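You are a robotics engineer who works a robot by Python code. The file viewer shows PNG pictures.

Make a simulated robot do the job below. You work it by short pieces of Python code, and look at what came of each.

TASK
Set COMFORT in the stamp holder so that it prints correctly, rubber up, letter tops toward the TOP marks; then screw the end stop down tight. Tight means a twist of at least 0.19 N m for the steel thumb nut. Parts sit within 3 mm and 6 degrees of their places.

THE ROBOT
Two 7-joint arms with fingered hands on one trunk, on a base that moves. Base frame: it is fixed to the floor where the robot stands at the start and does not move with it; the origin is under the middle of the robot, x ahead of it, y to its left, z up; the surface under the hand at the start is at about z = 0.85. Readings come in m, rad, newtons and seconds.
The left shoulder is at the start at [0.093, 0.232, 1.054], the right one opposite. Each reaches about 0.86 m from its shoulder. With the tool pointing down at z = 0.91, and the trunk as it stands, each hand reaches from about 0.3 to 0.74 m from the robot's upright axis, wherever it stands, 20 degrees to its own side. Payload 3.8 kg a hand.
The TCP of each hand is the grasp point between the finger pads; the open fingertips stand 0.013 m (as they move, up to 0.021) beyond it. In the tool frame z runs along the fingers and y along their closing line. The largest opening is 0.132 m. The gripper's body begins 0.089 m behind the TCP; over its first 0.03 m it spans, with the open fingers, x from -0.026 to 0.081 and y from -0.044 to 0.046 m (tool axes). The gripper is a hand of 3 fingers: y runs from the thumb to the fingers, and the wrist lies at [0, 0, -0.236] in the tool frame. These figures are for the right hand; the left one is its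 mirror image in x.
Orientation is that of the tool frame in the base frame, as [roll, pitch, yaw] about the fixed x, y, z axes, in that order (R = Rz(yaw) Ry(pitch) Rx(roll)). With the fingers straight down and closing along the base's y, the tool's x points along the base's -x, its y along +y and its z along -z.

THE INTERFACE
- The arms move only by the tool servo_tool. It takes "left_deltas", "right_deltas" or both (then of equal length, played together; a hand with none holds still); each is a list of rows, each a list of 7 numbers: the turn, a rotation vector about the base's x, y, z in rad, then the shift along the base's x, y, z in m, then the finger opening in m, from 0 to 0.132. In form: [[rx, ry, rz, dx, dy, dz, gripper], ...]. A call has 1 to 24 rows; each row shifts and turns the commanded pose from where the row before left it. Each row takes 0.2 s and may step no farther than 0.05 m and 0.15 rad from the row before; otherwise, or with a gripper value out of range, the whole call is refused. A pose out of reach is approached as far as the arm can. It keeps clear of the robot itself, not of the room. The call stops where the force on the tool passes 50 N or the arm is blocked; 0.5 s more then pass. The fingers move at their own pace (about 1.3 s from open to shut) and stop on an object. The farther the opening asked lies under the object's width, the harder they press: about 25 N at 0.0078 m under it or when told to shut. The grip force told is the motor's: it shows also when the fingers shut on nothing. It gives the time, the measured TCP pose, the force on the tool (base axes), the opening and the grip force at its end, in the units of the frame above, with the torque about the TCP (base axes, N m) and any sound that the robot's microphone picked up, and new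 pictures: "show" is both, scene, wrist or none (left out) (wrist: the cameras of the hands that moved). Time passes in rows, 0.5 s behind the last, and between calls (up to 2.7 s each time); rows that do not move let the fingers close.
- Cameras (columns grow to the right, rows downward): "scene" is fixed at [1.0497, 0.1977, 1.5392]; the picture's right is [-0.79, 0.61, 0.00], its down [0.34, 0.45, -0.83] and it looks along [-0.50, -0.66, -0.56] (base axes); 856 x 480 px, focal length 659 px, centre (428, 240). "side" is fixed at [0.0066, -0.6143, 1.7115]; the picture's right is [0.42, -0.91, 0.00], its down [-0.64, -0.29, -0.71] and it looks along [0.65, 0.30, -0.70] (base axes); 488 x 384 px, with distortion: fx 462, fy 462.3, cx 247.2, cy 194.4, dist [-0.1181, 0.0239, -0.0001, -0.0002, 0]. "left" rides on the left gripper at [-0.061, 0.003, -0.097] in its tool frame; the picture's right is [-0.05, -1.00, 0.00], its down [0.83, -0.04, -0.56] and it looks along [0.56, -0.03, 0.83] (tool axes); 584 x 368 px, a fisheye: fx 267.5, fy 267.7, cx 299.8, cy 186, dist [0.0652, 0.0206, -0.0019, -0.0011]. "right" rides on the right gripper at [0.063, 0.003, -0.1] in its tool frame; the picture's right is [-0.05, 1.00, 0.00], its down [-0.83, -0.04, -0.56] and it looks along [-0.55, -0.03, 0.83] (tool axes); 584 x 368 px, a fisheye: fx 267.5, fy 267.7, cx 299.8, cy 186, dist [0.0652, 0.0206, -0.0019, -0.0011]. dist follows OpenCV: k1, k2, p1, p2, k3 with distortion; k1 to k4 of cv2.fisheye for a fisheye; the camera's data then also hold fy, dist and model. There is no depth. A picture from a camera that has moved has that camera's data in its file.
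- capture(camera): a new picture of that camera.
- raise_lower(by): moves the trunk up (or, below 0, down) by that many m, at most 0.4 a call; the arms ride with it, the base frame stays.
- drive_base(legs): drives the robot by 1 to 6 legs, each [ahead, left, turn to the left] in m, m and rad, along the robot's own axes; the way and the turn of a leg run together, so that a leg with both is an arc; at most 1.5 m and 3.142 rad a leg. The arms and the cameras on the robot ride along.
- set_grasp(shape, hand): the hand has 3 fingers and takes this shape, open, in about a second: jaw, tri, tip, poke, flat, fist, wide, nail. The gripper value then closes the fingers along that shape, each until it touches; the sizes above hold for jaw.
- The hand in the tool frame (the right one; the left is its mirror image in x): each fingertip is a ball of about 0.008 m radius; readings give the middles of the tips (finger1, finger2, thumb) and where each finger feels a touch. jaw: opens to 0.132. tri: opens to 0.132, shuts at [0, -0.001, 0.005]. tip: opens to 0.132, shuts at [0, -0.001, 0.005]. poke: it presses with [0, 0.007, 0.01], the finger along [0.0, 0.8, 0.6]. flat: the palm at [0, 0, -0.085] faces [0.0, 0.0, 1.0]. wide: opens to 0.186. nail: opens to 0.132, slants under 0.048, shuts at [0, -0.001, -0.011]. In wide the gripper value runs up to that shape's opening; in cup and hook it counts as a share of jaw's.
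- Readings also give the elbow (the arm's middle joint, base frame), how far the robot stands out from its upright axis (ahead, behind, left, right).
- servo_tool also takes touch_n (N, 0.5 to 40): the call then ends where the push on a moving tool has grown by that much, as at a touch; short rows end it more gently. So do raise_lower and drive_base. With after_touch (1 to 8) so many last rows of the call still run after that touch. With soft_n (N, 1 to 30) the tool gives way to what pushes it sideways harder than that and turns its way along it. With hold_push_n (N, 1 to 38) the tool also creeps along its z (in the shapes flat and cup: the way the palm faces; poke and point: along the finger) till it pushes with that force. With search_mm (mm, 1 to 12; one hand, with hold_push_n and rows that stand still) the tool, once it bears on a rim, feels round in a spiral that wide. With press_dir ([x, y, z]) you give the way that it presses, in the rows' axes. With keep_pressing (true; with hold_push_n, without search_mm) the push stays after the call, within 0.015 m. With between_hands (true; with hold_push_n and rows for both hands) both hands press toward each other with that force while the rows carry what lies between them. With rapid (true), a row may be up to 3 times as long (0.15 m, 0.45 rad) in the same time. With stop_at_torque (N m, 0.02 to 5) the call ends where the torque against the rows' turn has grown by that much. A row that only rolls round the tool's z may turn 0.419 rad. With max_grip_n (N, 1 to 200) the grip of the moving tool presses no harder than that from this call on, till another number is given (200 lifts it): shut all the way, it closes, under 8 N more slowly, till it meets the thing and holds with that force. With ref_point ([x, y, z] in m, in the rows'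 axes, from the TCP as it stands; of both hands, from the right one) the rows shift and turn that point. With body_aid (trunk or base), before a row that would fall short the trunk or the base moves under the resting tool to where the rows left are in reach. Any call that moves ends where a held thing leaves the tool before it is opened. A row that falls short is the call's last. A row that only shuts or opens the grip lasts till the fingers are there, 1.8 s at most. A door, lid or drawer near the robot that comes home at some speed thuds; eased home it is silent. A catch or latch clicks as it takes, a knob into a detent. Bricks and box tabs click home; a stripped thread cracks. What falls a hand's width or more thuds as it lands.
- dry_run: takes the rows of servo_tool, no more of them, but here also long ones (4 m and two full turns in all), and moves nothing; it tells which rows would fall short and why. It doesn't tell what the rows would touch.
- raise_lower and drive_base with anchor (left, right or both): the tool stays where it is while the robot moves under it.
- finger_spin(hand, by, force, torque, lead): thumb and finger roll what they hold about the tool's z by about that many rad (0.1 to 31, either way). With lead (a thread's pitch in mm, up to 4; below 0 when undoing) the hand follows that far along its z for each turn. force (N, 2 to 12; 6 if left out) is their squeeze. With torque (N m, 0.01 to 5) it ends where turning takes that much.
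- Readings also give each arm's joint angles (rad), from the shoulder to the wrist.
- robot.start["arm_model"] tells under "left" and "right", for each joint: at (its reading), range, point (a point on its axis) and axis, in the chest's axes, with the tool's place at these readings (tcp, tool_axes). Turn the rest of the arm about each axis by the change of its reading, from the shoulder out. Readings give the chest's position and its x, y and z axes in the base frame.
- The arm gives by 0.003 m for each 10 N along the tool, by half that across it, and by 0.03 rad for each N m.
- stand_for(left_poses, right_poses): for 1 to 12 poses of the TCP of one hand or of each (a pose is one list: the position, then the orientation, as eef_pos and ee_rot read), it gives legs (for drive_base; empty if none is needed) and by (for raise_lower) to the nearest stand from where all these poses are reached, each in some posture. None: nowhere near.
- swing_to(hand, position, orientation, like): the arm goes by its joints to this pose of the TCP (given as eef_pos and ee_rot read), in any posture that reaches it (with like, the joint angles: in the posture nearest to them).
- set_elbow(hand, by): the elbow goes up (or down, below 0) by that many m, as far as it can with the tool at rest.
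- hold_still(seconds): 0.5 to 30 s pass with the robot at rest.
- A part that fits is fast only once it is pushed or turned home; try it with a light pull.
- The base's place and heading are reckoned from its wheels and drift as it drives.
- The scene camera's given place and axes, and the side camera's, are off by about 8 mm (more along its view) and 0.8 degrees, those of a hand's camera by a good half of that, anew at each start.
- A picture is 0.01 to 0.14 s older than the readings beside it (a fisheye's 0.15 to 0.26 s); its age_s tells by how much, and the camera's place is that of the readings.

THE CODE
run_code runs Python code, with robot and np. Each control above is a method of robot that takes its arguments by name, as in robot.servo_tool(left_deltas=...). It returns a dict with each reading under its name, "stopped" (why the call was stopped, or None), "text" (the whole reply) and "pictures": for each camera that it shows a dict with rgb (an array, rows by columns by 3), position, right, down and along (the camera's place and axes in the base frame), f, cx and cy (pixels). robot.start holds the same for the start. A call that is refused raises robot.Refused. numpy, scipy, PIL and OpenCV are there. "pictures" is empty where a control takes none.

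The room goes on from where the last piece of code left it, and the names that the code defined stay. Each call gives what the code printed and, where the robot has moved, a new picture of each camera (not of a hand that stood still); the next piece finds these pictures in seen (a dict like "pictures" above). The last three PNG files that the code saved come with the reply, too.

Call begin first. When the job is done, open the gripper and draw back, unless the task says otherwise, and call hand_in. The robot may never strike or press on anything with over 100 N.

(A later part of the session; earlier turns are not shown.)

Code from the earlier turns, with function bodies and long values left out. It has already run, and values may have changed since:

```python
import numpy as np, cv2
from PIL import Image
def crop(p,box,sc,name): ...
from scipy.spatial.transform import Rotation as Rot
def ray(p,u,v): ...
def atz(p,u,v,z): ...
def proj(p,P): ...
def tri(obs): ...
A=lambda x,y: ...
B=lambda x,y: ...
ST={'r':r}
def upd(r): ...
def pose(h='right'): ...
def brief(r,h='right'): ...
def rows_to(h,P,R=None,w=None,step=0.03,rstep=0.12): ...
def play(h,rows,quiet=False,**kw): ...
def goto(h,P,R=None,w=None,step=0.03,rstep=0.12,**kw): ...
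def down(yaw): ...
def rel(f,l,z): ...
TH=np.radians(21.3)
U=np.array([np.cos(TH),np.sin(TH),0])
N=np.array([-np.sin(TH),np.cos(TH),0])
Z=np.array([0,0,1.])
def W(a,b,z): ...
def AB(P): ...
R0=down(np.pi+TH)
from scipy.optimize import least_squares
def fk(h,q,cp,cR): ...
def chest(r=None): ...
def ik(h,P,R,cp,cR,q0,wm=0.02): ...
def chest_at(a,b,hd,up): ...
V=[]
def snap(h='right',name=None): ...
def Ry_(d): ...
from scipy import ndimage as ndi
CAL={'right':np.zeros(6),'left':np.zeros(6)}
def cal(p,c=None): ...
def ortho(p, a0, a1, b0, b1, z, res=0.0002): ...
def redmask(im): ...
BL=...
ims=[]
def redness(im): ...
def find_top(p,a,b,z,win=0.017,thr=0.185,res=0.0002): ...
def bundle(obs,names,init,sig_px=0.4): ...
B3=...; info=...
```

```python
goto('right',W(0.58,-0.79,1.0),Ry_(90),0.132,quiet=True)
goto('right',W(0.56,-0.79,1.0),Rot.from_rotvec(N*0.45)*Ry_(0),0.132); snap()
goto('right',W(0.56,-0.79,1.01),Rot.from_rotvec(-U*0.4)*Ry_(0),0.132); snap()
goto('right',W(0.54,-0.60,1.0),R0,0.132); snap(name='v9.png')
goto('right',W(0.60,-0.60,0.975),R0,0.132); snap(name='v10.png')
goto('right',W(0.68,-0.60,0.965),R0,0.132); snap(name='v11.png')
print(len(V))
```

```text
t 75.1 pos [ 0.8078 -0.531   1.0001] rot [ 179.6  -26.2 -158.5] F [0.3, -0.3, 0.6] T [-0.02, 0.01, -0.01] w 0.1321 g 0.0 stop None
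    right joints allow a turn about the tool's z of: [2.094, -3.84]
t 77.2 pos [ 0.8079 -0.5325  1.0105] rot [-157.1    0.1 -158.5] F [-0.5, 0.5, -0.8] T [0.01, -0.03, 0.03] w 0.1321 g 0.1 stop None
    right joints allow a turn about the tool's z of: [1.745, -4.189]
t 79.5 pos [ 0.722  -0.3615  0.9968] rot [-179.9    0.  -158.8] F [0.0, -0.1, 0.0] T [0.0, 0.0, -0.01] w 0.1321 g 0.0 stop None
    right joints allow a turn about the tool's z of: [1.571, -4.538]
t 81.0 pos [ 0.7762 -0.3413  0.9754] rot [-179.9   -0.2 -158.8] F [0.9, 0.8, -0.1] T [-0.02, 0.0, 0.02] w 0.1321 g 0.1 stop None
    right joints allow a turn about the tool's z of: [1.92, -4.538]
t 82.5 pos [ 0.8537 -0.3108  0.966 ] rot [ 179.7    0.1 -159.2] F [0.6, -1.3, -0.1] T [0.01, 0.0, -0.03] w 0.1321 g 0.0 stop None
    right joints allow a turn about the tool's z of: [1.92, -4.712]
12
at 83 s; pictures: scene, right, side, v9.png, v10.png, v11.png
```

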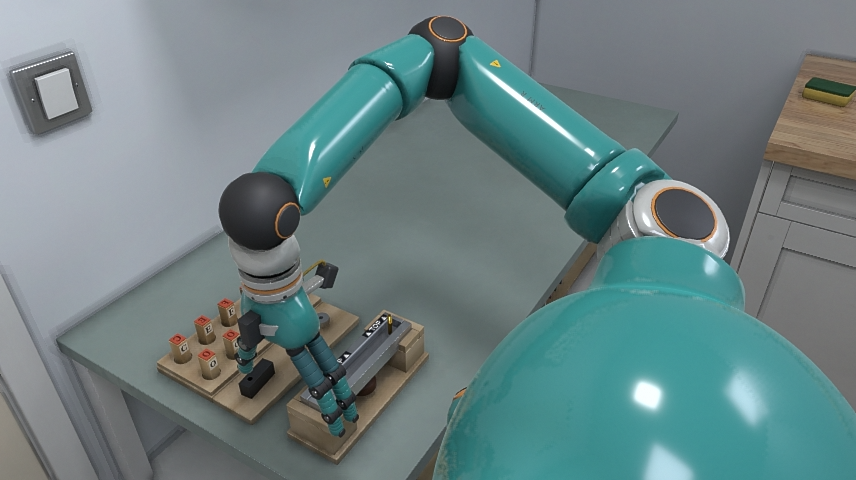

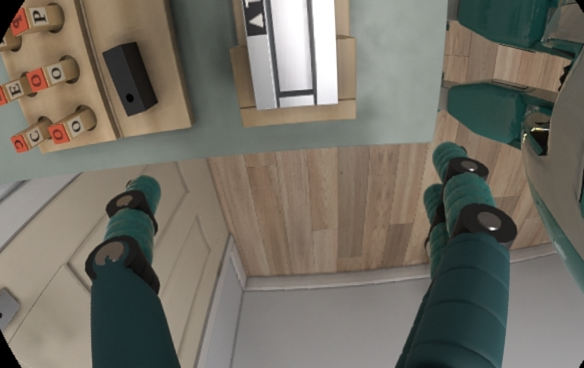

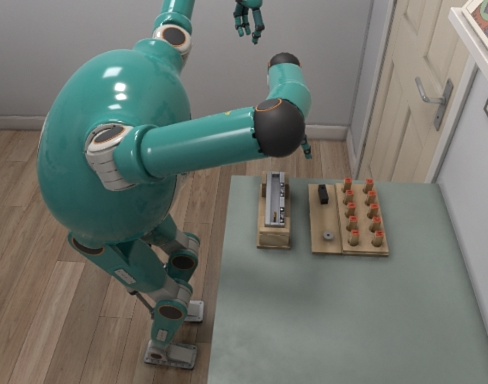

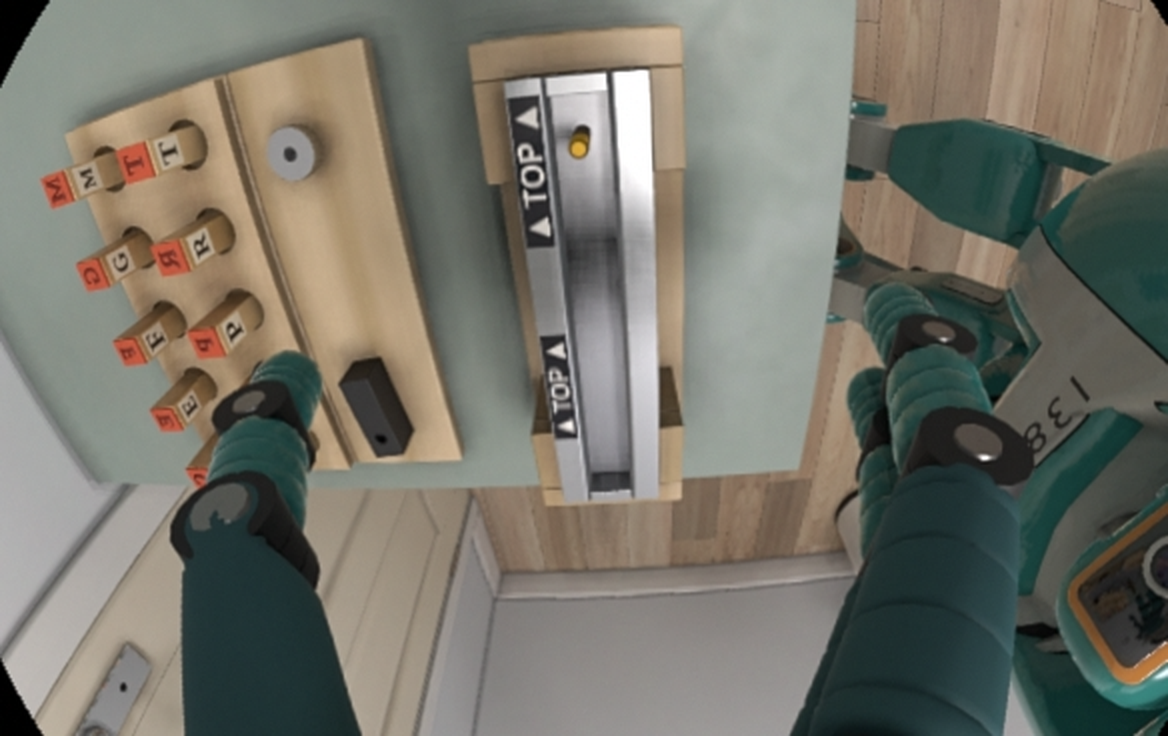

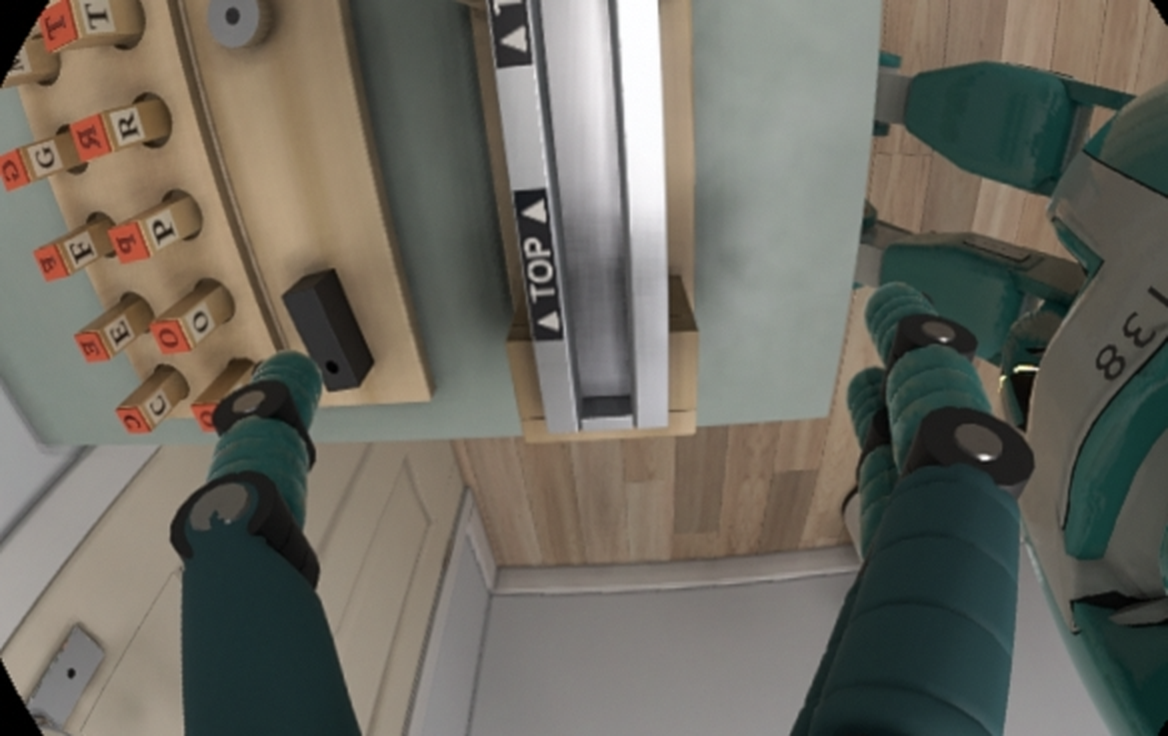

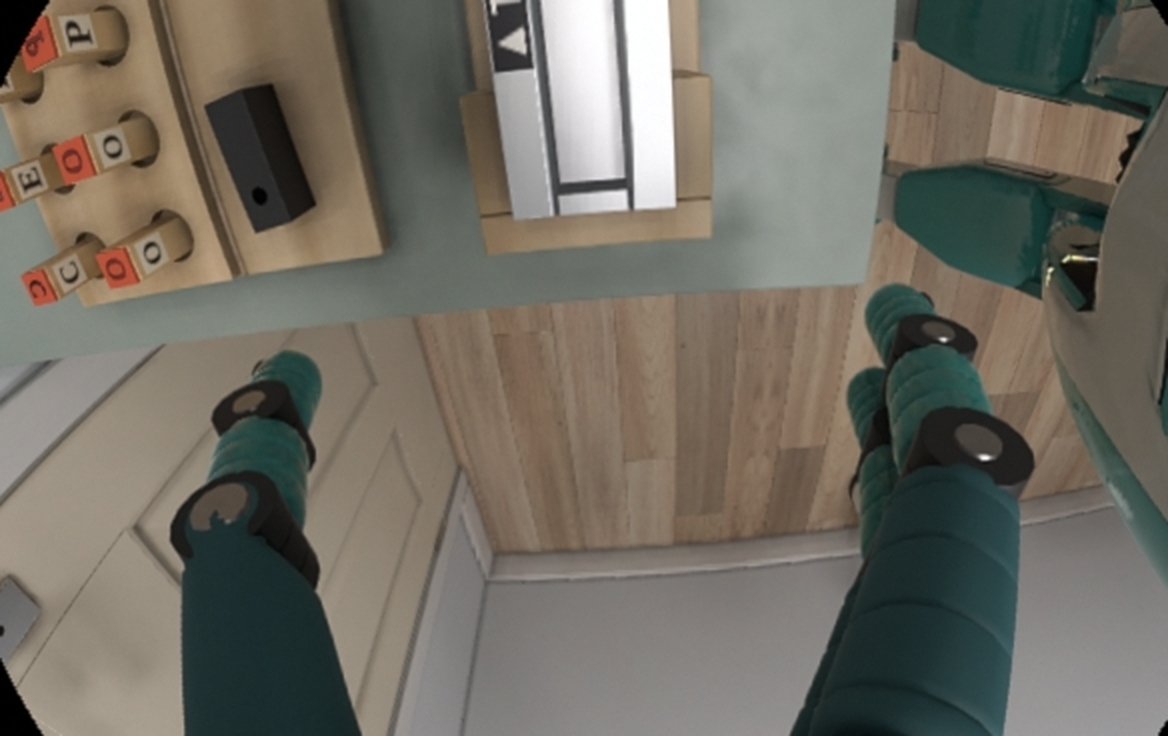

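```python
goto('right',W(0.60,-0.60,0.99),R0,0.132,quiet=True)
goto('right',W(0.575,-0.62,0.985),Ry_(90),0.132,quiet=True); snap(name='v12.png')
goto('right',W(0.56,-0.66,0.975),Ry_(90),0.132,quiet=True); snap(name='v13.png')
goto('right',W(0.56,-0.66,0.99),Ry_(90),0.132,quiet=True)
goto('right',W(0.56,-0.66,0.99),Ry_(0),0.132,quiet=True)
goto('right',W(0.55,-0.60,0.985),Ry_(-70),0.132); snap(name='v14.png')
goto('right',W(0.55,-0.60,0.99),Ry_(0),0.132,quiet=True)
obs=[];info={}
for vi,p in enumerate(V[:9]):
    q=cal(p)
    for k,v in B3.items():
        t=find_top(q,*v,win=0.02)
        if t is None or not(0.014<t['w']<0.018 and 0.015<t['h']<0.019): continue
        obs.append((vi,k,proj(q,W(t['a'],t['b'],v[2]))[0])); info.setdefault(k,[]).append((t['w']*1000,t['h']*1000,t['ang']))
CAL['right'],B3=bundle(obs,list(B3),B3)
for k,v in B3.items(): print(k,v,np.median(info[k],0),len(info[k]))
```

```text
t 95.4 pos [ 0.7308 -0.3608  0.9844] rot [-179.8    0.1  131.4] F [0.6, 0.0, -0.1] T [0.04, -0.02, 0.03] w 0.1321 g 0.1 stop None
    right joints allow a turn about the tool's z of: [0.349, -5.76]
cal [ 0.0034  0.0047  0.004   0.0036  0.0042 -0.0093] sd [0.0005 0.0005 0.001  0.0026 0.0023 0.0034] rms px 0.15949949468142155
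view errs [[ 0.13  0.04  0.04 -0.12  0.37  0.17]
 [-0.34  1.02 -0.48 -0.63 -0.8  -0.18]
 [ 0.14 -0.19  0.11  0.29  0.33  0.11]
 [ 0.01 -0.11 -0.34  0.28 -0.13  0.25]
 [ 0.16 -0.04  0.36  0.08  0.65 -0.34]
 [-0.34  0.74  0.03 -0.73 -0.42 -0.27]
 [ 0.26  0.04  0.27 -0.08  0.8  -0.07]
 [-0.15 -0.11 -0.35  0.19 -0.77  0.27]
 [ 0.01 -0.32  0.11  0.64 -0.04 -0.01]]
C [ 0.6606 -0.8376  0.9054] [15.706  16.831   0.8952] 9
E [ 0.6173 -0.8387  0.9057] [15.805  17.1056  1.2777] 8
F [ 0.5737 -0.84    0.9055] [15.6333 17.0956  1.6706] 8
G [ 0.5303 -0.8411  0.9057] [15.3323 17.107   1.6706] 8
M [ 0.4869 -0.8424  0.9056] [15.0736 16.9657  1.3972] 7
O1 [ 0.6589 -0.7824  0.9055] [15.6727 16.7208  1.9091] 9
O2 [ 0.6156 -0.7836  0.9059] [15.5207 16.8821  1.2194] 8
P [ 0.572  -0.7849  0.9056] [15.618  16.9816  1.4465] 8
R [ 0.5287 -0.7861  0.9056] [15.1747 17.2184  1.4251] 8
T [ 0.4854 -0.7874  0.9058] [15.0078 16.977   1.2875] 6
at 98 s; pictures: scene, right, side, v12.png, v13.png, v14.png
```

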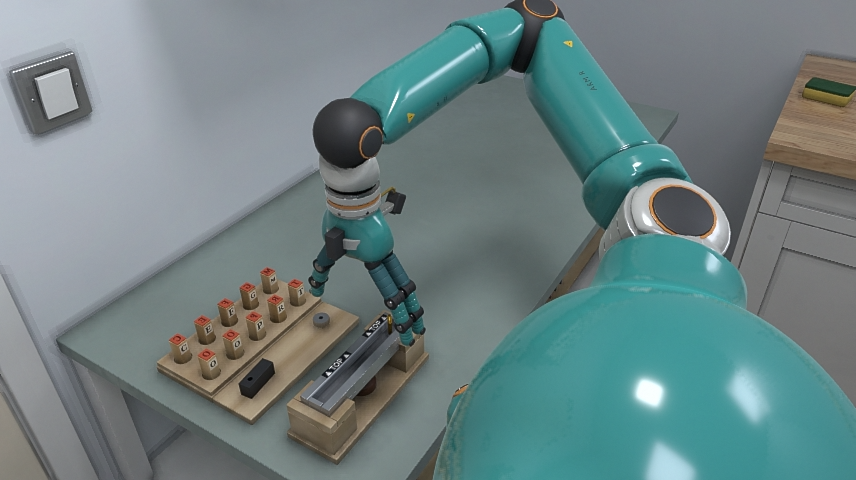

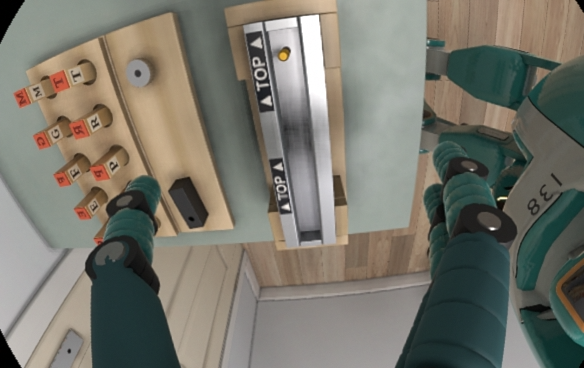

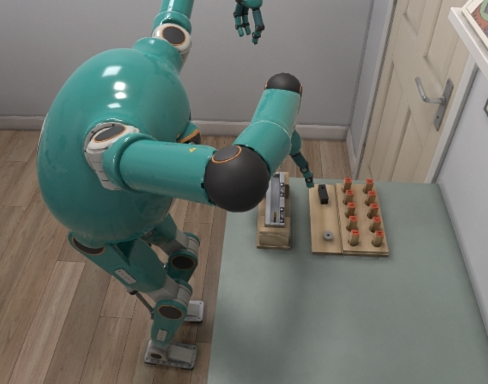

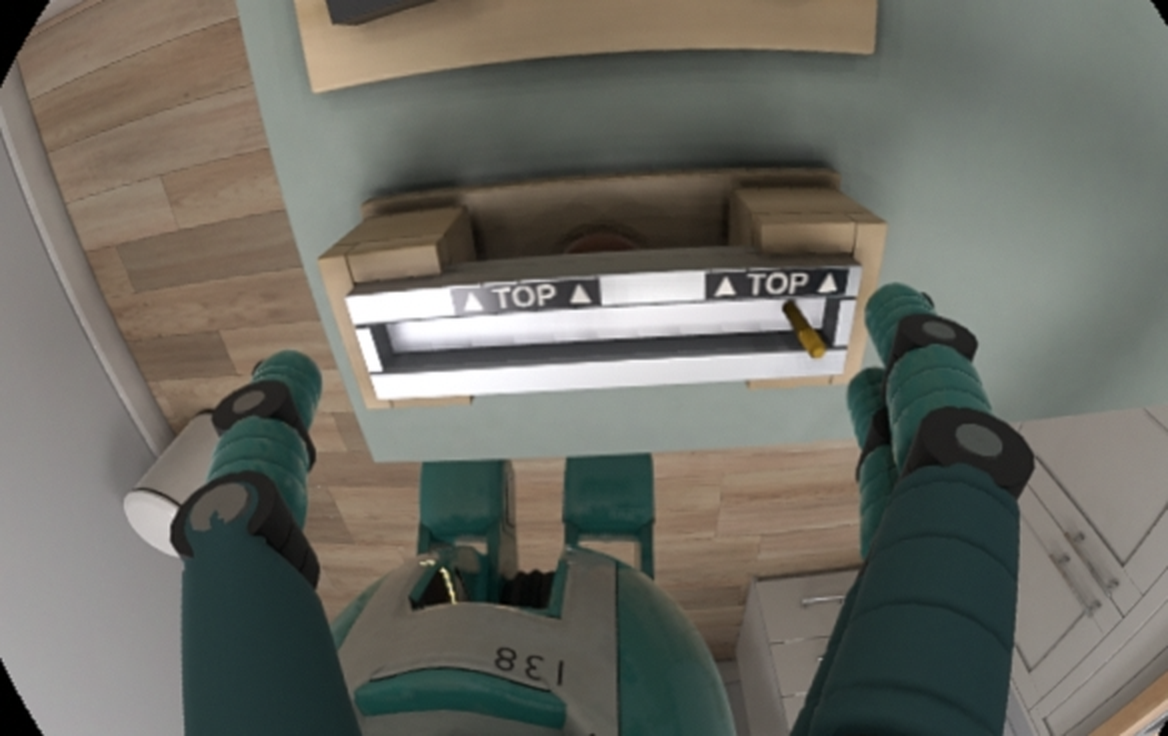

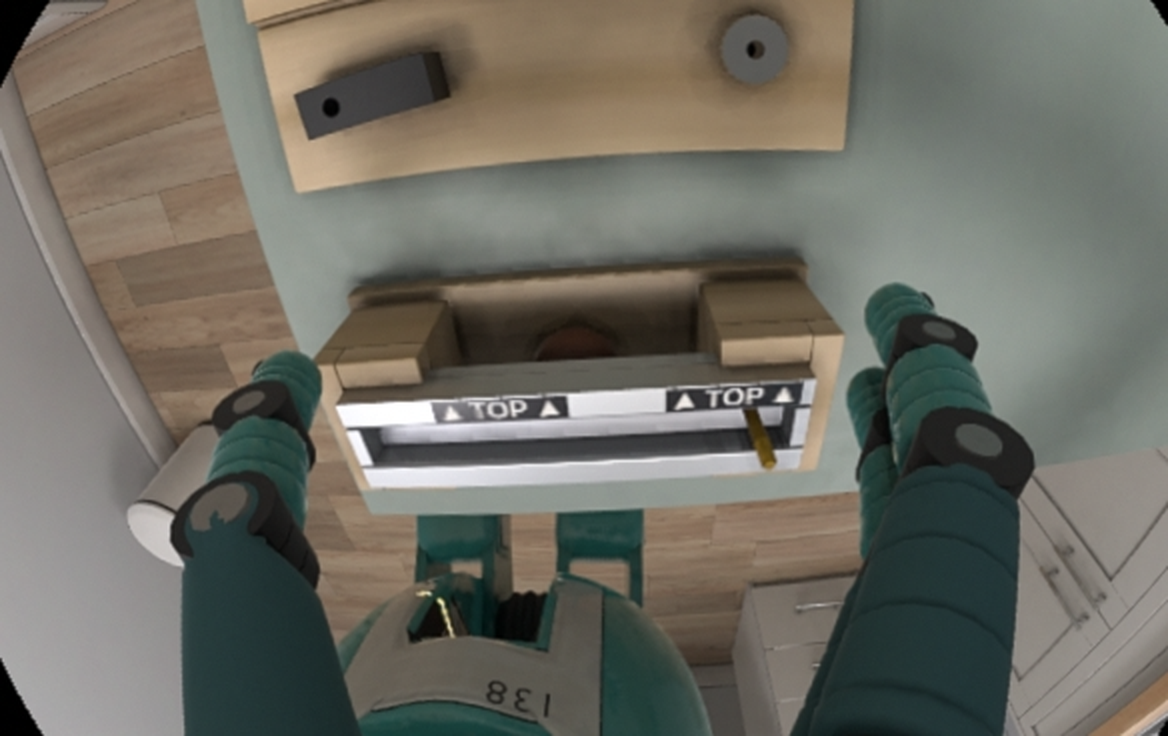

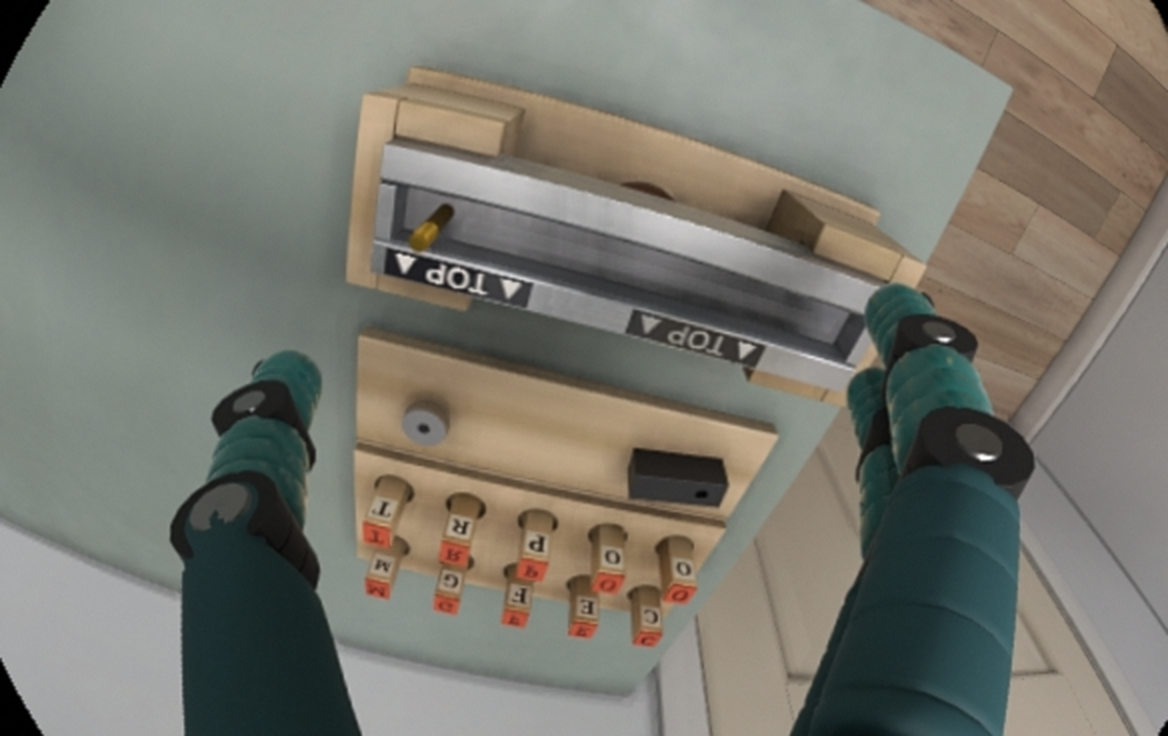

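```python
def T2(*obs):
    X,e=tri([(cal(V[i]),(x+.5)/2-.5,(y+.5)/2-.5) for i,x,y in obs]); return AB(X),e
print('far-left corner',*T2((9,567,501),(10,552,432),(11,515,219),(12,347,297),(13,337,405)))
print('near-left',*T2((9,658,498),(10,668,427),(11,675,207),(12,378,399),(13,370,486)))
print('far-right',*T2((9,506,81),(12,860,266),(13,815,379),(14,372,271)))
print('near-right',*T2((9,649,70),(12,843,373),(14,385,143)))
print('stud top',*T2((9,578,149),(12,817,351),(13,769,462),(14,420,242)))
print('stud foot',*T2((12,789,304),(14,447,210)))
print('floor corner',*T2((12,394,352),(10,581,398),(11,559,183)))
print('nut',*T2((0,781,162),(5,730,384),(6,465,437),(13,755,49),(14,423,428),(9,290,154)))
print('stop hole',*T2((1,811,351),(2,840,207),(5,427,422),(6,357,134),(13,331,107),(4,868,184)))
print('board corner top',*T2((0,858,65),(9,362,39),(13,843,149),(14,361,334)))
print('board corner top2',*T2((2,878,274),(11,385,253),(13,297,192),(6,290,56)))
print('rack corner top',*T2((0,441,87),(5,836,79),(9,67,133)))
print('table corner',*T2((11,865,284),(12,375,461),(14,1012,89)))
ims=[ortho(cal(V[i]),0.46,0.69,-0.64,-0.56,0.921,0.0002)[0] for i in (9,10,11,12,14)]
Image.fromarray(np.vstack(ims[:3])).save('a.png');Image.fromarray(np.vstack(ims[3:])).save('b.png')
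```

```text
far-left corner [ 0.6562 -0.6167  0.9226] [0.7, 1.0, 1.8, 1.9, 0.7]
near-left [ 0.6553 -0.5744  0.9233] [0.3, 0.8, 1.5, 1.5, 0.5]
far-right [ 0.4803 -0.6219  0.9225] [0.5, 0.3, 0.4, 0.7]
near-right [ 0.4789 -0.5792  0.9224] [0.6, 0.9, 0.6]
stud top [ 0.4992 -0.6001  0.9404] [0.2, 0.5, 0.8, 0.9]
stud foot [ 0.4987 -0.6007  0.9072] [0.6, 0.6]
floor corner [ 0.6408 -0.6028  0.9306] [4.5, 3.8, 6.2]
nut [ 0.4987 -0.7284  0.875 ] [0.9, 0.7, 1.7, 0.7, 0.4, 0.8]
stop hole [ 0.6469 -0.7193  0.8854] [1.7, 0.4, 1.2, 0.9, 1.4, 0.6]
board corner top [ 0.4569 -0.6915  0.8606] [1.0, 0.3, 1.5, 0.5]
board corner top2 [ 0.6828 -0.6848  0.8622] [0.2, 2.4, 0.6, 2.7]
rack corner top [ 0.4632 -0.8679  0.8677] [0.1, 0.2, 0.3]
table corner [ 0.7126 -0.4761  0.8495] [1.9, 1.2, 1.2]
at 98 s; pictures: a.png, b.png
```

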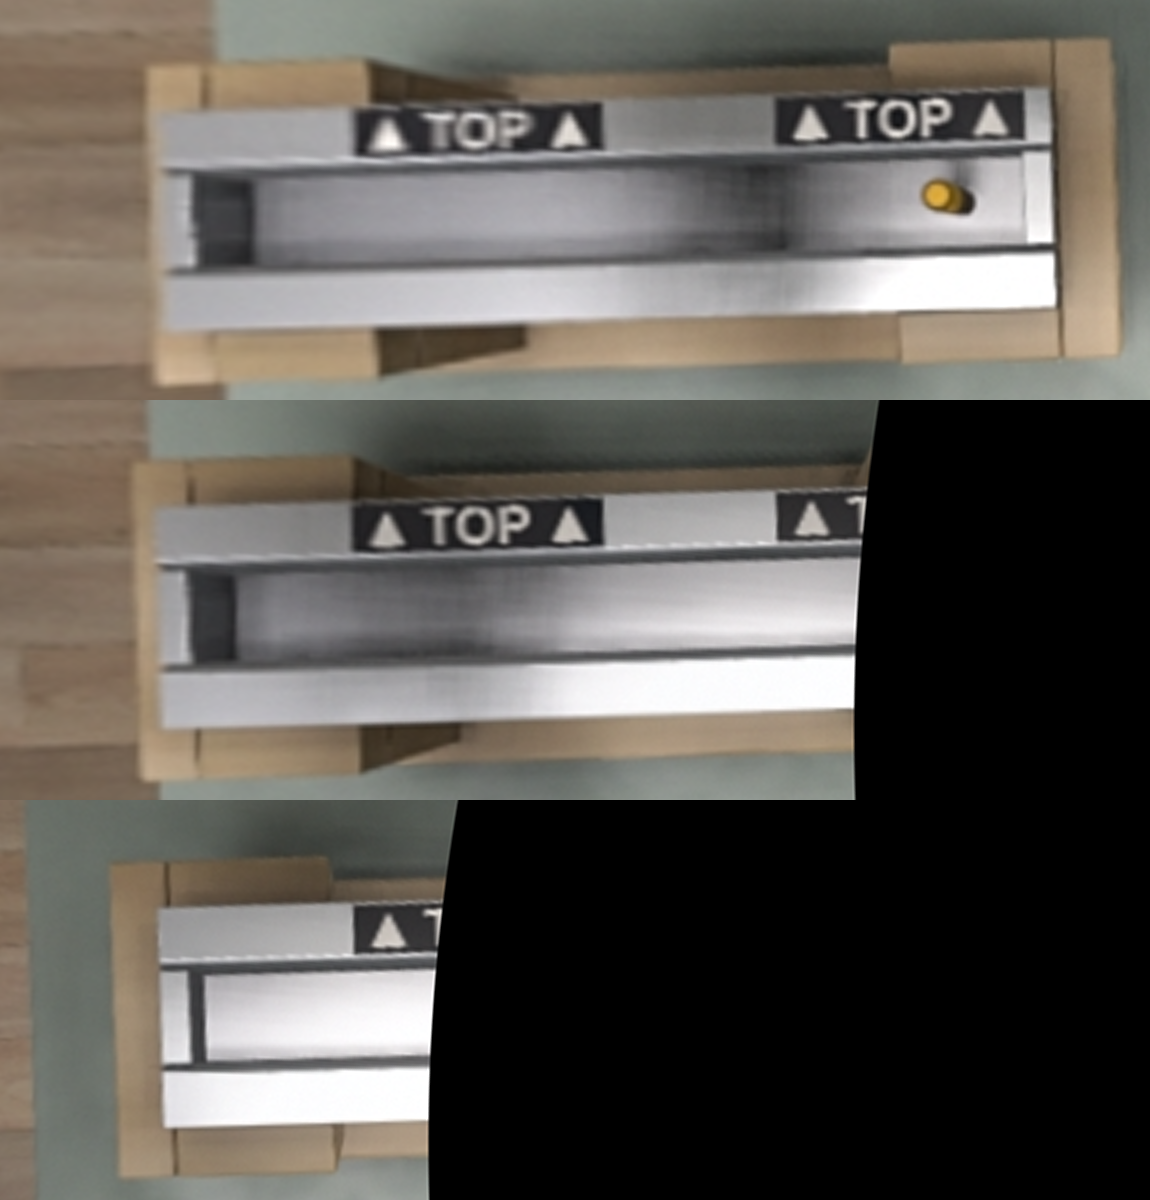

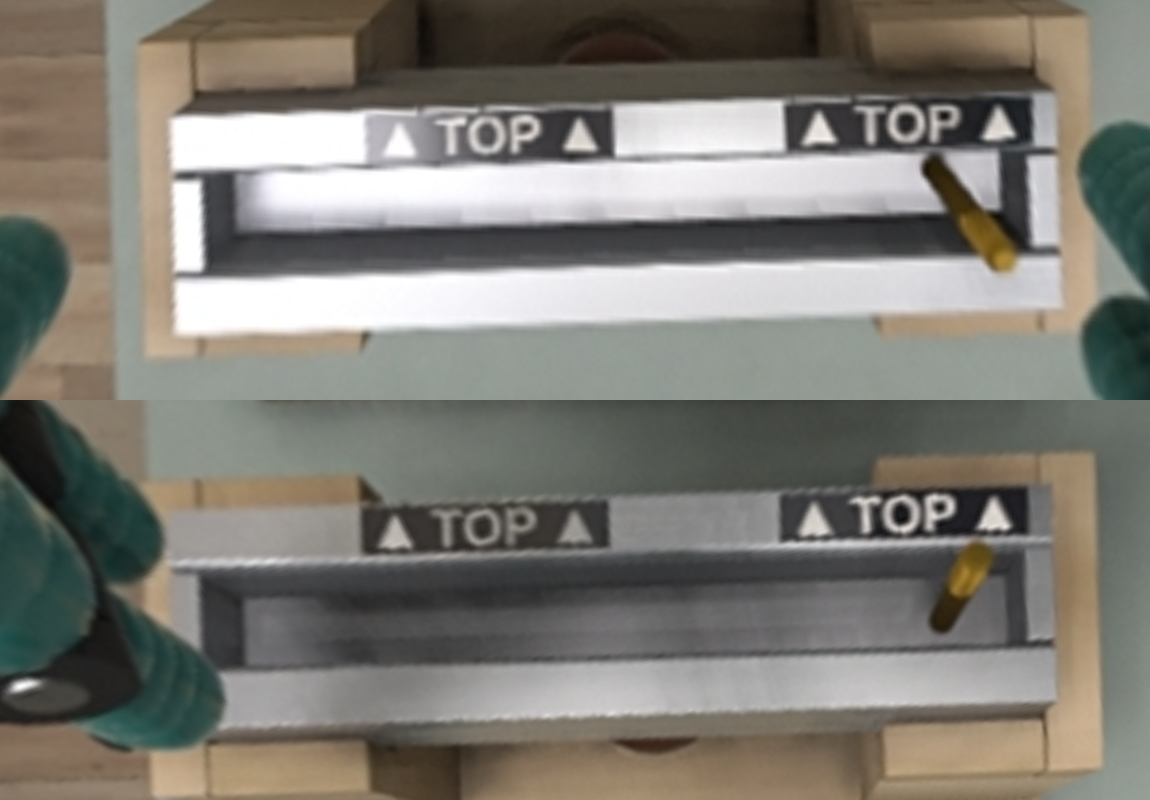

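```python
def grid(im,aa,bb,step=0.005,col=(0,255,255)):
    im=im.copy(); res=abs(aa[0]-aa[1])
    for a in np.arange(np.ceil(aa[-1]/step)*step,aa[0],step):
        x=int(round((aa[0]-a)/res)); big=abs(a/0.01-round(a/0.01))<1e-6
        cv2.line(im,(x,0),(x,12 if big else 6),col,1)
        if big: cv2.putText(im,'%d'%round(a*1000),(x-12,24),0,0.4,col,1)
    for b in np.arange(np.ceil(bb[0]/step)*step,bb[-1],step):
        y=int(round((b-bb[0])/res)); big=abs(b/0.01-round(b/0.01))<1e-6
        cv2.line(im,(0,y),(12 if big else 6,y),col,1)
        if big: cv2.putText(im,'%d'%round(b*1000),(14,y+4),0,0.4,col,1)
    return im
ims=[grid(*ortho(cal(V[i]),0.60,0.67,-0.745,-0.695,0.8854,0.000125)) for i in (1,2,6,13)]
Image.fromarray(np.vstack([np.hstack(ims[:2]),np.hstack(ims[2:])])).save('a.png')
ims=[grid(*ortho(cal(V[i]),B3[k][0]-0.018,B3[k][0]+0.018,B3[k][1]-0.018,B3[k][1]+0.018,0.9056,0.0001)) for i,k in ((1,'R'),(1,'P'),(2,'O2'),(6,'C'),(6,'O1'),(3,'T'))]
Image.fromarray(np.vstack([np.hstack([i[:360,:360] for i in ims[:3]]),np.hstack([i[:360,:360] for i in ims[3:]])])).save('b.png')
ims=[grid(*ortho(cal(V[i]),0.48,0.52,-0.75,-0.71,0.875,0.0001))[:400,:400] for i in (0,13,5,6,14,9)]
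Image.fromarray(np.vstack([np.hstack(ims[:3]),np.hstack(ims[3:])])).save('c.png')
```

```text
at 98 s; pictures: a.png, b.png, c.png
```

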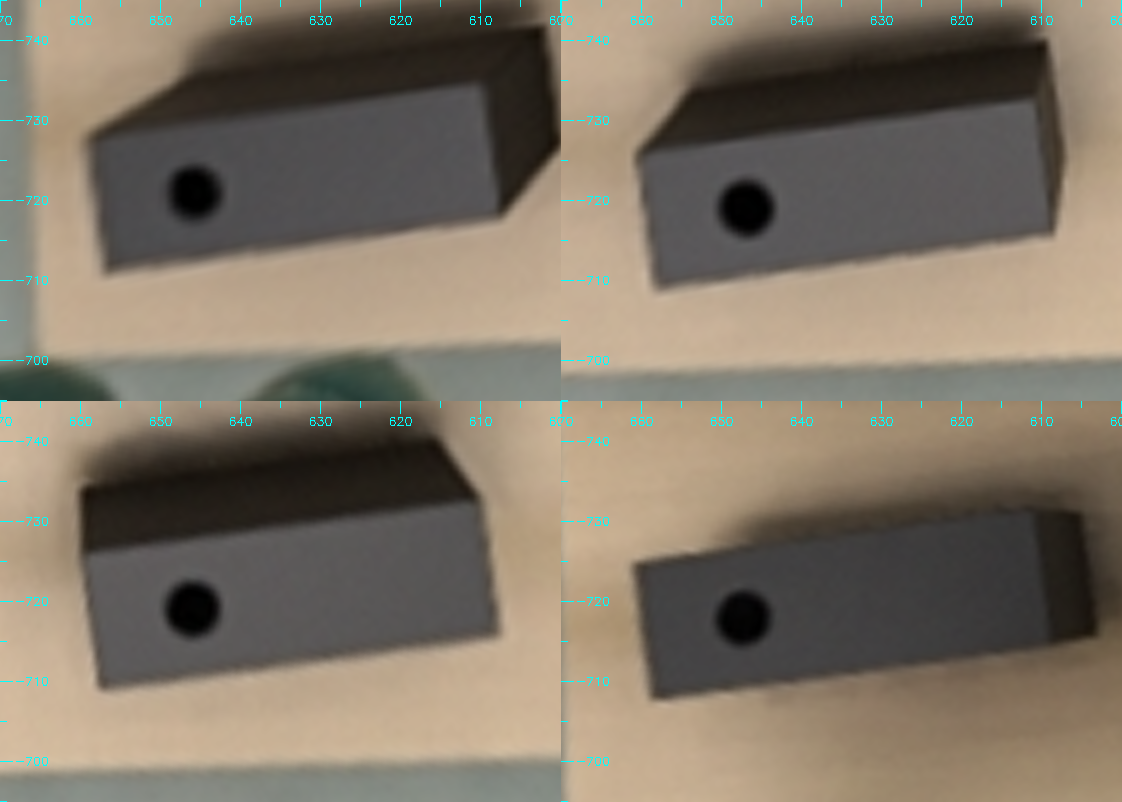

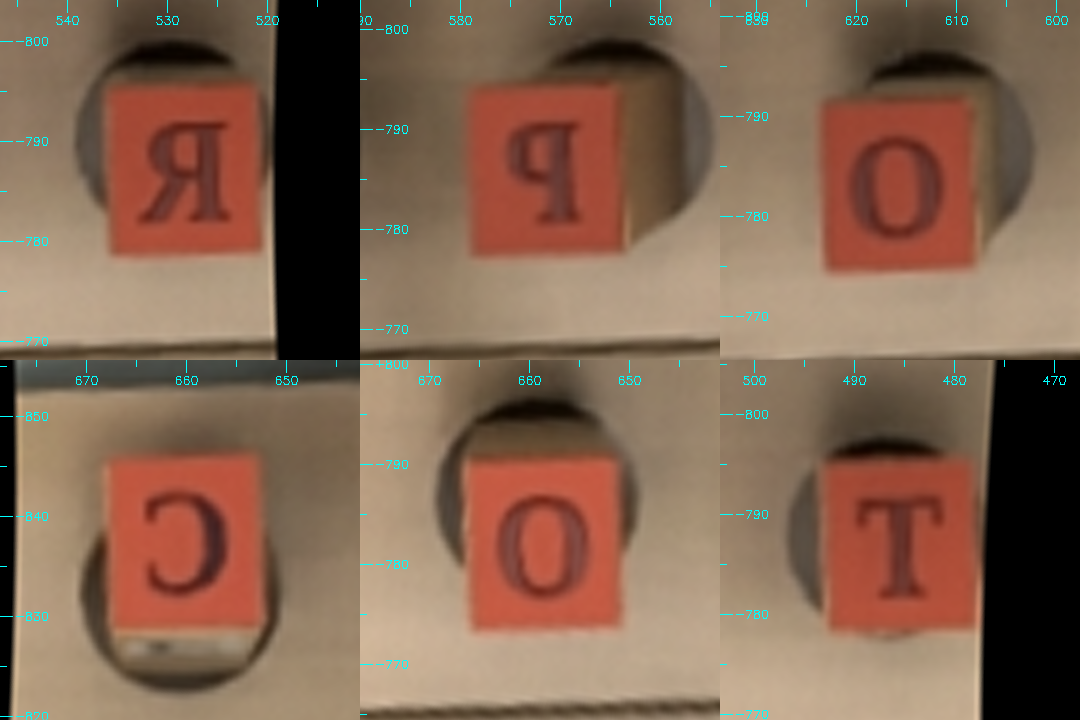

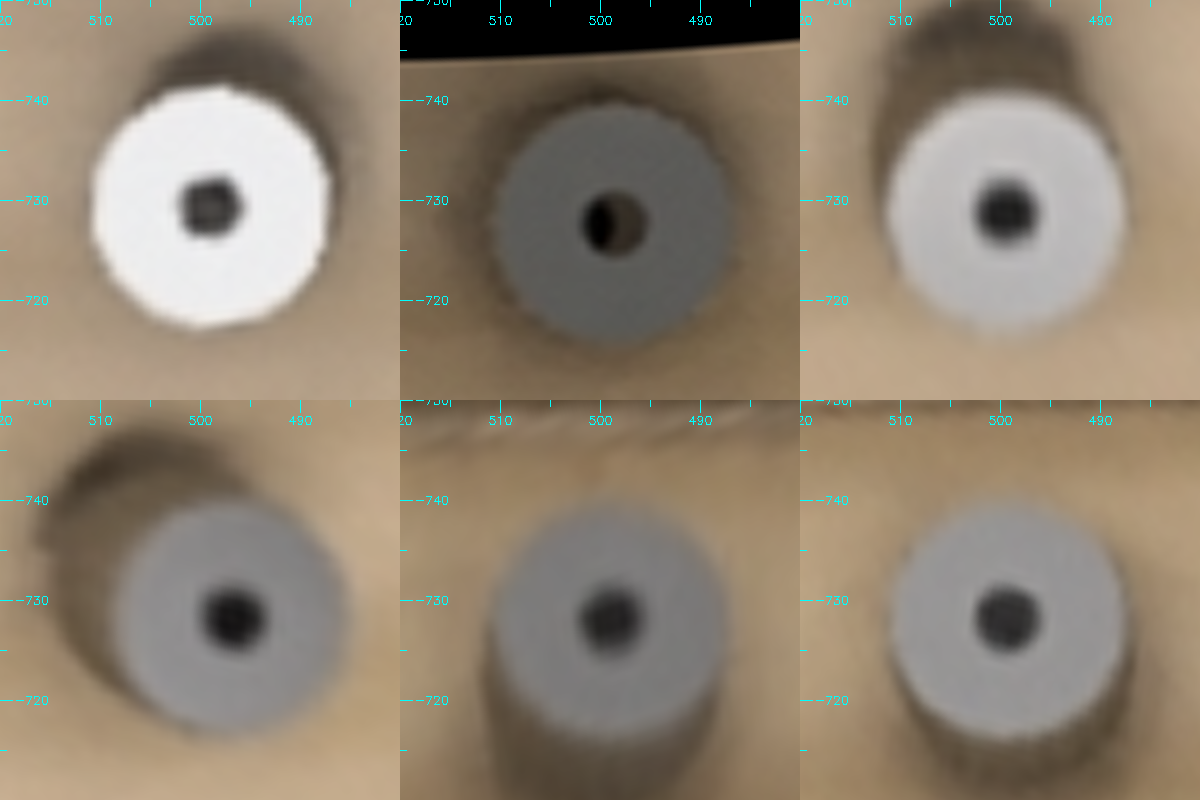

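```python
B3w={k:W(*v) for k,v in B3.items()}
pts_w={'stud':W(0.4992,-0.6001,0.9404),'nut':W(0.4987,-0.7284,0.875),'hole':W(0.6469,-0.7193,0.8854),'end':W(0.652,-0.5964,0.921)}
TH=np.radians(22.9)
U=np.array([np.cos(TH),np.sin(TH),0]); N=np.array([-np.sin(TH),np.cos(TH),0])
R0=down(np.pi+TH)
B3={k:AB(v) for k,v in B3w.items()}
for k,v in B3.items(): print(k,v)
for k,v in pts_w.items(): print(k,AB(v))
r=upd(robot.set_grasp(shape='tip',hand='right'))
goto('right',W(B3['T'][0],B3['T'][1],0.98),R0,0.036,quiet=True)
goto('right',W(B3['T'][0],B3['T'][1],0.935),R0,0.036)
p=snap(); q=cal(p)
def overlay_tips(p,r,sc=3,box=(180,80,420,280)):
    q=cal(p); im=cv2.resize(p['rgb'],None,fx=sc,fy=sc,interpolation=cv2.INTER_CUBIC)
    for t in r[p['h']+'_fingertips']:
        C=p['tcp']+p['R'].apply(t); d=C-q['position']; D=np.linalg.norm(d); d/=D
        e1=np.cross(d,[1,0,0]); e1/=np.linalg.norm(e1); e2=np.cross(d,e1)
        an=np.linspace(0,2*np.pi,60)
        uv=proj(q,C+0.008*(np.cos(an)[:,None]*e1+np.sin(an)[:,None]*e2))
        for u,v in uv: cv2.circle(im,(int(round((u+.5)*sc-.5)),int(round((v+.5)*sc-.5))),1,(255,255,0),-1)
    return im[box[1]*sc:box[3]*sc,box[0]*sc:box[2]*sc]
Image.fromarray(overlay_tips(p,ST['r'],4)).save('a.png')
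t=find_top(q,*B3['T']); print({k:t[k] for k in('a','b','w','h','ang')},AB(p['tcp']))
```

```text
C [ 0.637  -0.8558  0.9054]
E [ 0.5936 -0.8556  0.9057]
F [ 0.55   -0.8557  0.9055]
G [ 0.5066 -0.8556  0.9057]
M [ 0.4632 -0.8557  0.9056]
O1 [ 0.6368 -0.8005  0.9055]
O2 [ 0.5934 -0.8005  0.9059]
P [ 0.5499 -0.8006  0.9056]
R [ 0.5065 -0.8005  0.9056]
T [ 0.4632 -0.8007  0.9058]
stud [ 0.4822 -0.6138  0.9404]
nut [ 0.4782 -0.742   0.875 ]
hole [ 0.6266 -0.7371  0.8854]
end [ 0.6351 -0.6144  0.921 ]
t 102.0 pos [ 0.7381 -0.5574  0.9316] rot [-179.6   -0.2 -157.3] F [0.5, -0.6, -0.4] T [-0.03, -0.01, -0.02] w 0.0358 g 0.2 stop None
    right joints allow a turn about the tool's z of: [2.269, -3.84]
{'a': np.float64(0.4624215353920794), 'b': np.float64(-0.7986461517986098), 'w': 0.015599996948242188, 'h': 0.01659999694824219, 'ang': -0.0} [ 0.4632 -0.8006  0.9319]
at 102 s; pictures: scene, right, side, a.png
```

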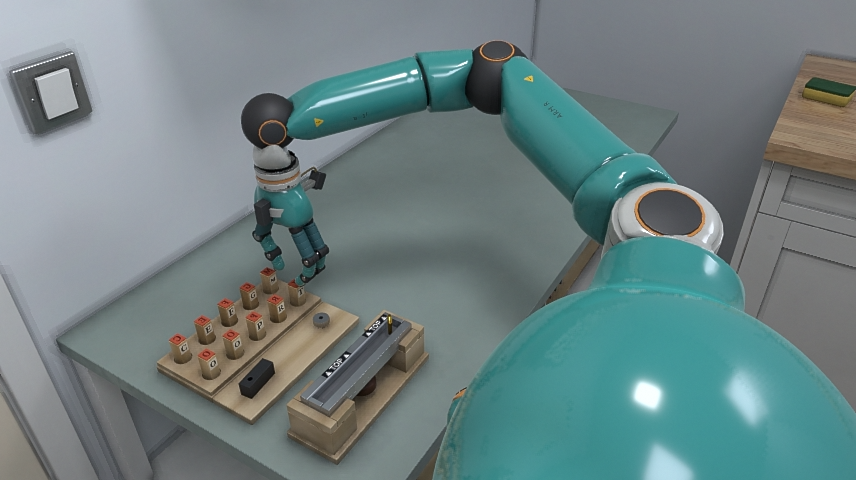

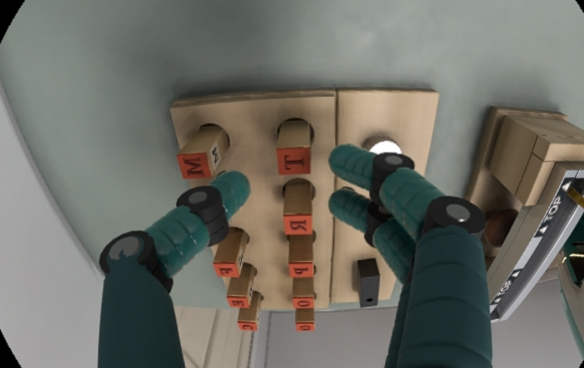

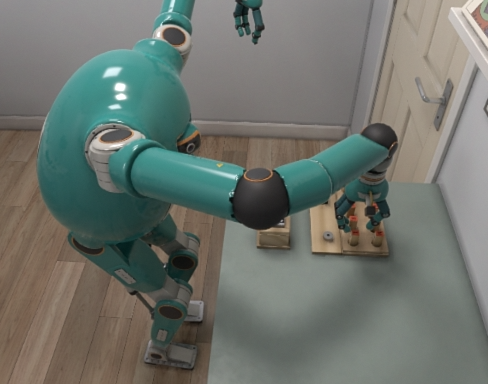

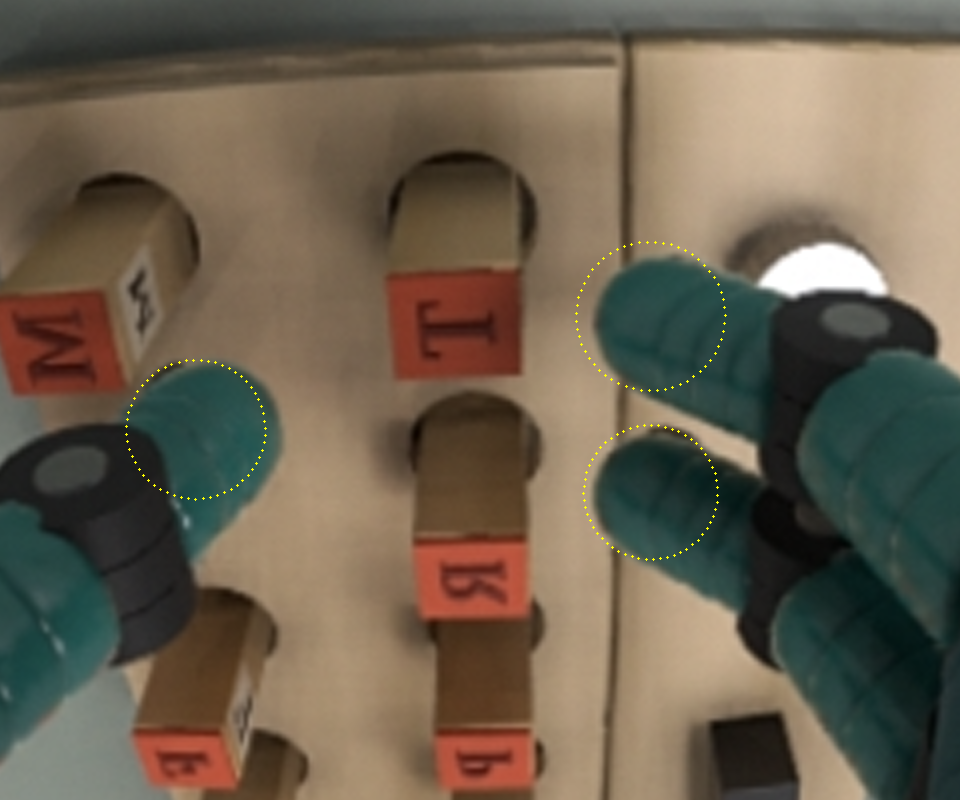

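```python
def tealness(im):
    f=im.astype(float); return (f[...,1]-f[...,0])/(f[...,1]+f[...,0]+10)
def fit_tip(p,c0,r0,a0,a1,thr=None):
    f=p['rgb'].astype(np.float32); g=(f[...,1]-f[...,0])
    c=np.array(c0,float); rr=r0
    for it in range(3):
        pts=[]
        for an in np.radians(np.linspace(a0,a1,30)):
            d=np.array([np.cos(an),np.sin(an)]); ts=np.arange(rr-5,rr+5,0.1)
            xy=c+ts[:,None]*d
            v=ndi.map_coordinates(f[...,0],[xy[:,1],xy[:,0]],order=1)
            gr=np.abs(np.gradient(ndi.gaussian_filter1d(v,6)))
            pts.append(xy[np.argmax(gr)])
        pts=np.array(pts)
        o=least_squares(lambda x:np.hypot(*(pts-x[:2]).T)-x[2],np.r_[c,rr],loss='soft_l1',f_scale=0.3)
        c,rr=o.x[:2],o.x[2]
    return c,rr,np.std(o.fun)
p=V[-1]; r=ST['r']; print(r['right_fingertips'])
def px(x,y): return (180+(x+.5)/4-.5,80+(y+.5)/4-.5)
res_=[fit_tip(p,px(660,322),16,110,290),fit_tip(p,px(655,497),14.5,110,280),fit_tip(p,px(215,432),17,-120,40)]
q=cal(p)
for (c,rr,sd_),t in zip(res_,r['right_fingertips']):
    C=p['tcp']+p['R'].apply(t)
    print(c,rr,sd_,proj(q,C)[0],'radius mm',rr/267.5*np.linalg.norm(C-q['position'])*1000)
    o,d=ray(q,*c); o=p['R'].inv().apply(o-p['tcp']); d=p['R'].inv().apply(d)
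    print('   at tool z:',o+d*(t[2]-o[2])/d[2])
```

```text
[[0.0122, 0.0244, 0.005], [-0.0113, 0.0254, 0.0047], [0.0005, -0.0271, 0.0037]]
[345.2473 160.8859] 16.907191712794383 0.37712955684277966 [342.153 158.598] radius mm 7.330126451834143
   at tool z: [0.011  0.0258 0.005 ]
[344.7866 203.5217] 16.643551355766444 0.8173456570397251 [342.1631 202.6367] radius mm 7.9931400200846054
   at tool z: [-0.0119  0.0267  0.0047]
[232.204 188.275] 17.850238377999688 0.6774083495061273 [228.5872 186.8855] radius mm 8.344022109231911
   at tool z: [-0.0003 -0.0255  0.0037]
at 102 s; pictures: none, as the robot has not moved
```

```python
TIPOBS=[(res_[0][0],[0.012,0.0249,0.005]),(res_[1][0],[-0.012,0.0249,0.005]),(res_[2][0],[0,-0.027,0.004])]
def bundle2(obs,names,init,loose,sig_px=0.3):
    vs=sorted(set(o[0] for o in obs)); k=np.array([3. if v in loose else 1. for v in vs])[:,None]
    p0=V[15]
    def f(x):
        c=x[:6]; P=x[6:6+3*len(names)].reshape(-1,3); E=x[6+3*len(names):].reshape(-1,6)
        out=[c[:3]/0.005,c[3:]/0.01,(E[:,:3]/0.0004/k).ravel(),(E[:,3:]/0.002/k).ravel()]
        out.append(((proj(cal(p0,c),p0['tcp']+p0['R'].apply([t[1] for t in TIPOBS]))-np.array([t[0] for t in TIPOBS]))/0.5).ravel())
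        for j,vi in enumerate(vs):
            q=cal(V[vi],c+E[j]); oo=[o for o in obs if o[0]==vi]
            X=np.array([W(*P[names.index(o[1])]) for o in oo])
            out.append(((proj(q,X)-np.array([o[2] for o in oo]))/sig_px).ravel())
        return np.concatenate(out)
    x0=np.r_[CAL['right'],np.array([init[n] for n in names]).ravel(),np.zeros(6*len(vs))]
    o=least_squares(f,x0,x_scale=0.001)
    cov=np.linalg.inv(o.jac.T@o.jac); sd_=np.sqrt(np.diag(cov)); n=6+6*len(vs)
    print('cal',o.x[:6],'sd',sd_[:6],'tips',o.fun[n:n+6]*0.5,'rms px',np.sqrt(np.mean(o.fun[n+6:]**2))*sig_px)
    print(np.c_[vs,np.round(o.x[6+3*len(names):].reshape(-1,6)*1000,2)])
    return o.x[:6],dict(zip(names,o.x[6:6+3*len(names)].reshape(-1,3)))
obs=[]
for vi in list(range(9))+[15]:
    q=cal(V[vi])
    for k,v in B3.items():
        t=find_top(q,*v,win=0.02)
        if t is None or not(0.014<t['w']<0.018 and 0.015<t['h']<0.019): continue
        obs.append((vi,k,proj(q,W(t['a'],t['b'],v[2]))[0]))
print([o[1] for o in obs if o[0]==15])
CAL['right'],B3=bundle2(obs,list(B3),B3,[4,5,6])
for k,v in B3.items(): print(k,v)
t=find_top(cal(V[15]),*B3['T']); print({k:t[k] for k in('a','b','w','h','ang')},AB(p['tcp']))
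```

```text
['C', 'M', 'O1', 'T']
cal [ 0.0041  0.0036  0.0038  0.0007  0.0044 -0.0029] sd [0.0004 0.0004 0.0005 0.0026 0.0022 0.0029] tips [ 0.5858 -1.1122 -1.1946  0.4287 -0.0233  0.5222] rms px 0.13763774463156098
[[ 0.    0.35  0.28 -0.08 -1.42  1.09  0.52]
 [ 1.   -0.32  0.68 -0.34 -2.81 -1.7  -0.71]
 [ 2.   -0.13 -0.35  0.31  1.34  0.07  0.5 ]
 [ 3.    0.04  0.14 -0.42 -0.12 -0.01  0.4 ]
 [ 4.   -0.48 -0.04  0.82 -0.61 -0.67 -2.08]
 [ 5.   -0.13  2.28  0.15 -0.33  0.49 -1.62]
 [ 6.   -0.54  1.44  0.84 -3.82  0.89 -0.62]
 [ 7.   -0.21  0.2  -0.19 -1.09 -1.43 -0.39]
 [ 8.    0.14  0.01  0.42  0.57  0.6  -0.98]
 [15.   -0.08 -0.61  0.04  1.63  0.59 -0.05]]
C [ 0.6366 -0.8573  0.9047]
E [ 0.5931 -0.8569  0.905 ]
F [ 0.5494 -0.8567  0.9046]
G [ 0.5057 -0.8564  0.9048]
M [ 0.4621 -0.8562  0.9047]
O1 [ 0.6368 -0.8018  0.9049]
O2 [ 0.5933 -0.8015  0.9052]
P [ 0.5496 -0.8013  0.9046]
R [ 0.5059 -0.8011  0.9047]
T [ 0.4624 -0.8008  0.9047]
{'a': np.float64(0.4623917634318689), 'b': np.float64(-0.7998901810051141), 'w': 0.015600000000000001, 'h': 0.016800000000000002, 'ang': -0.0} [ 0.4632 -0.8006  0.9319]
at 102 s; pictures: none, as the robot has not moved
```

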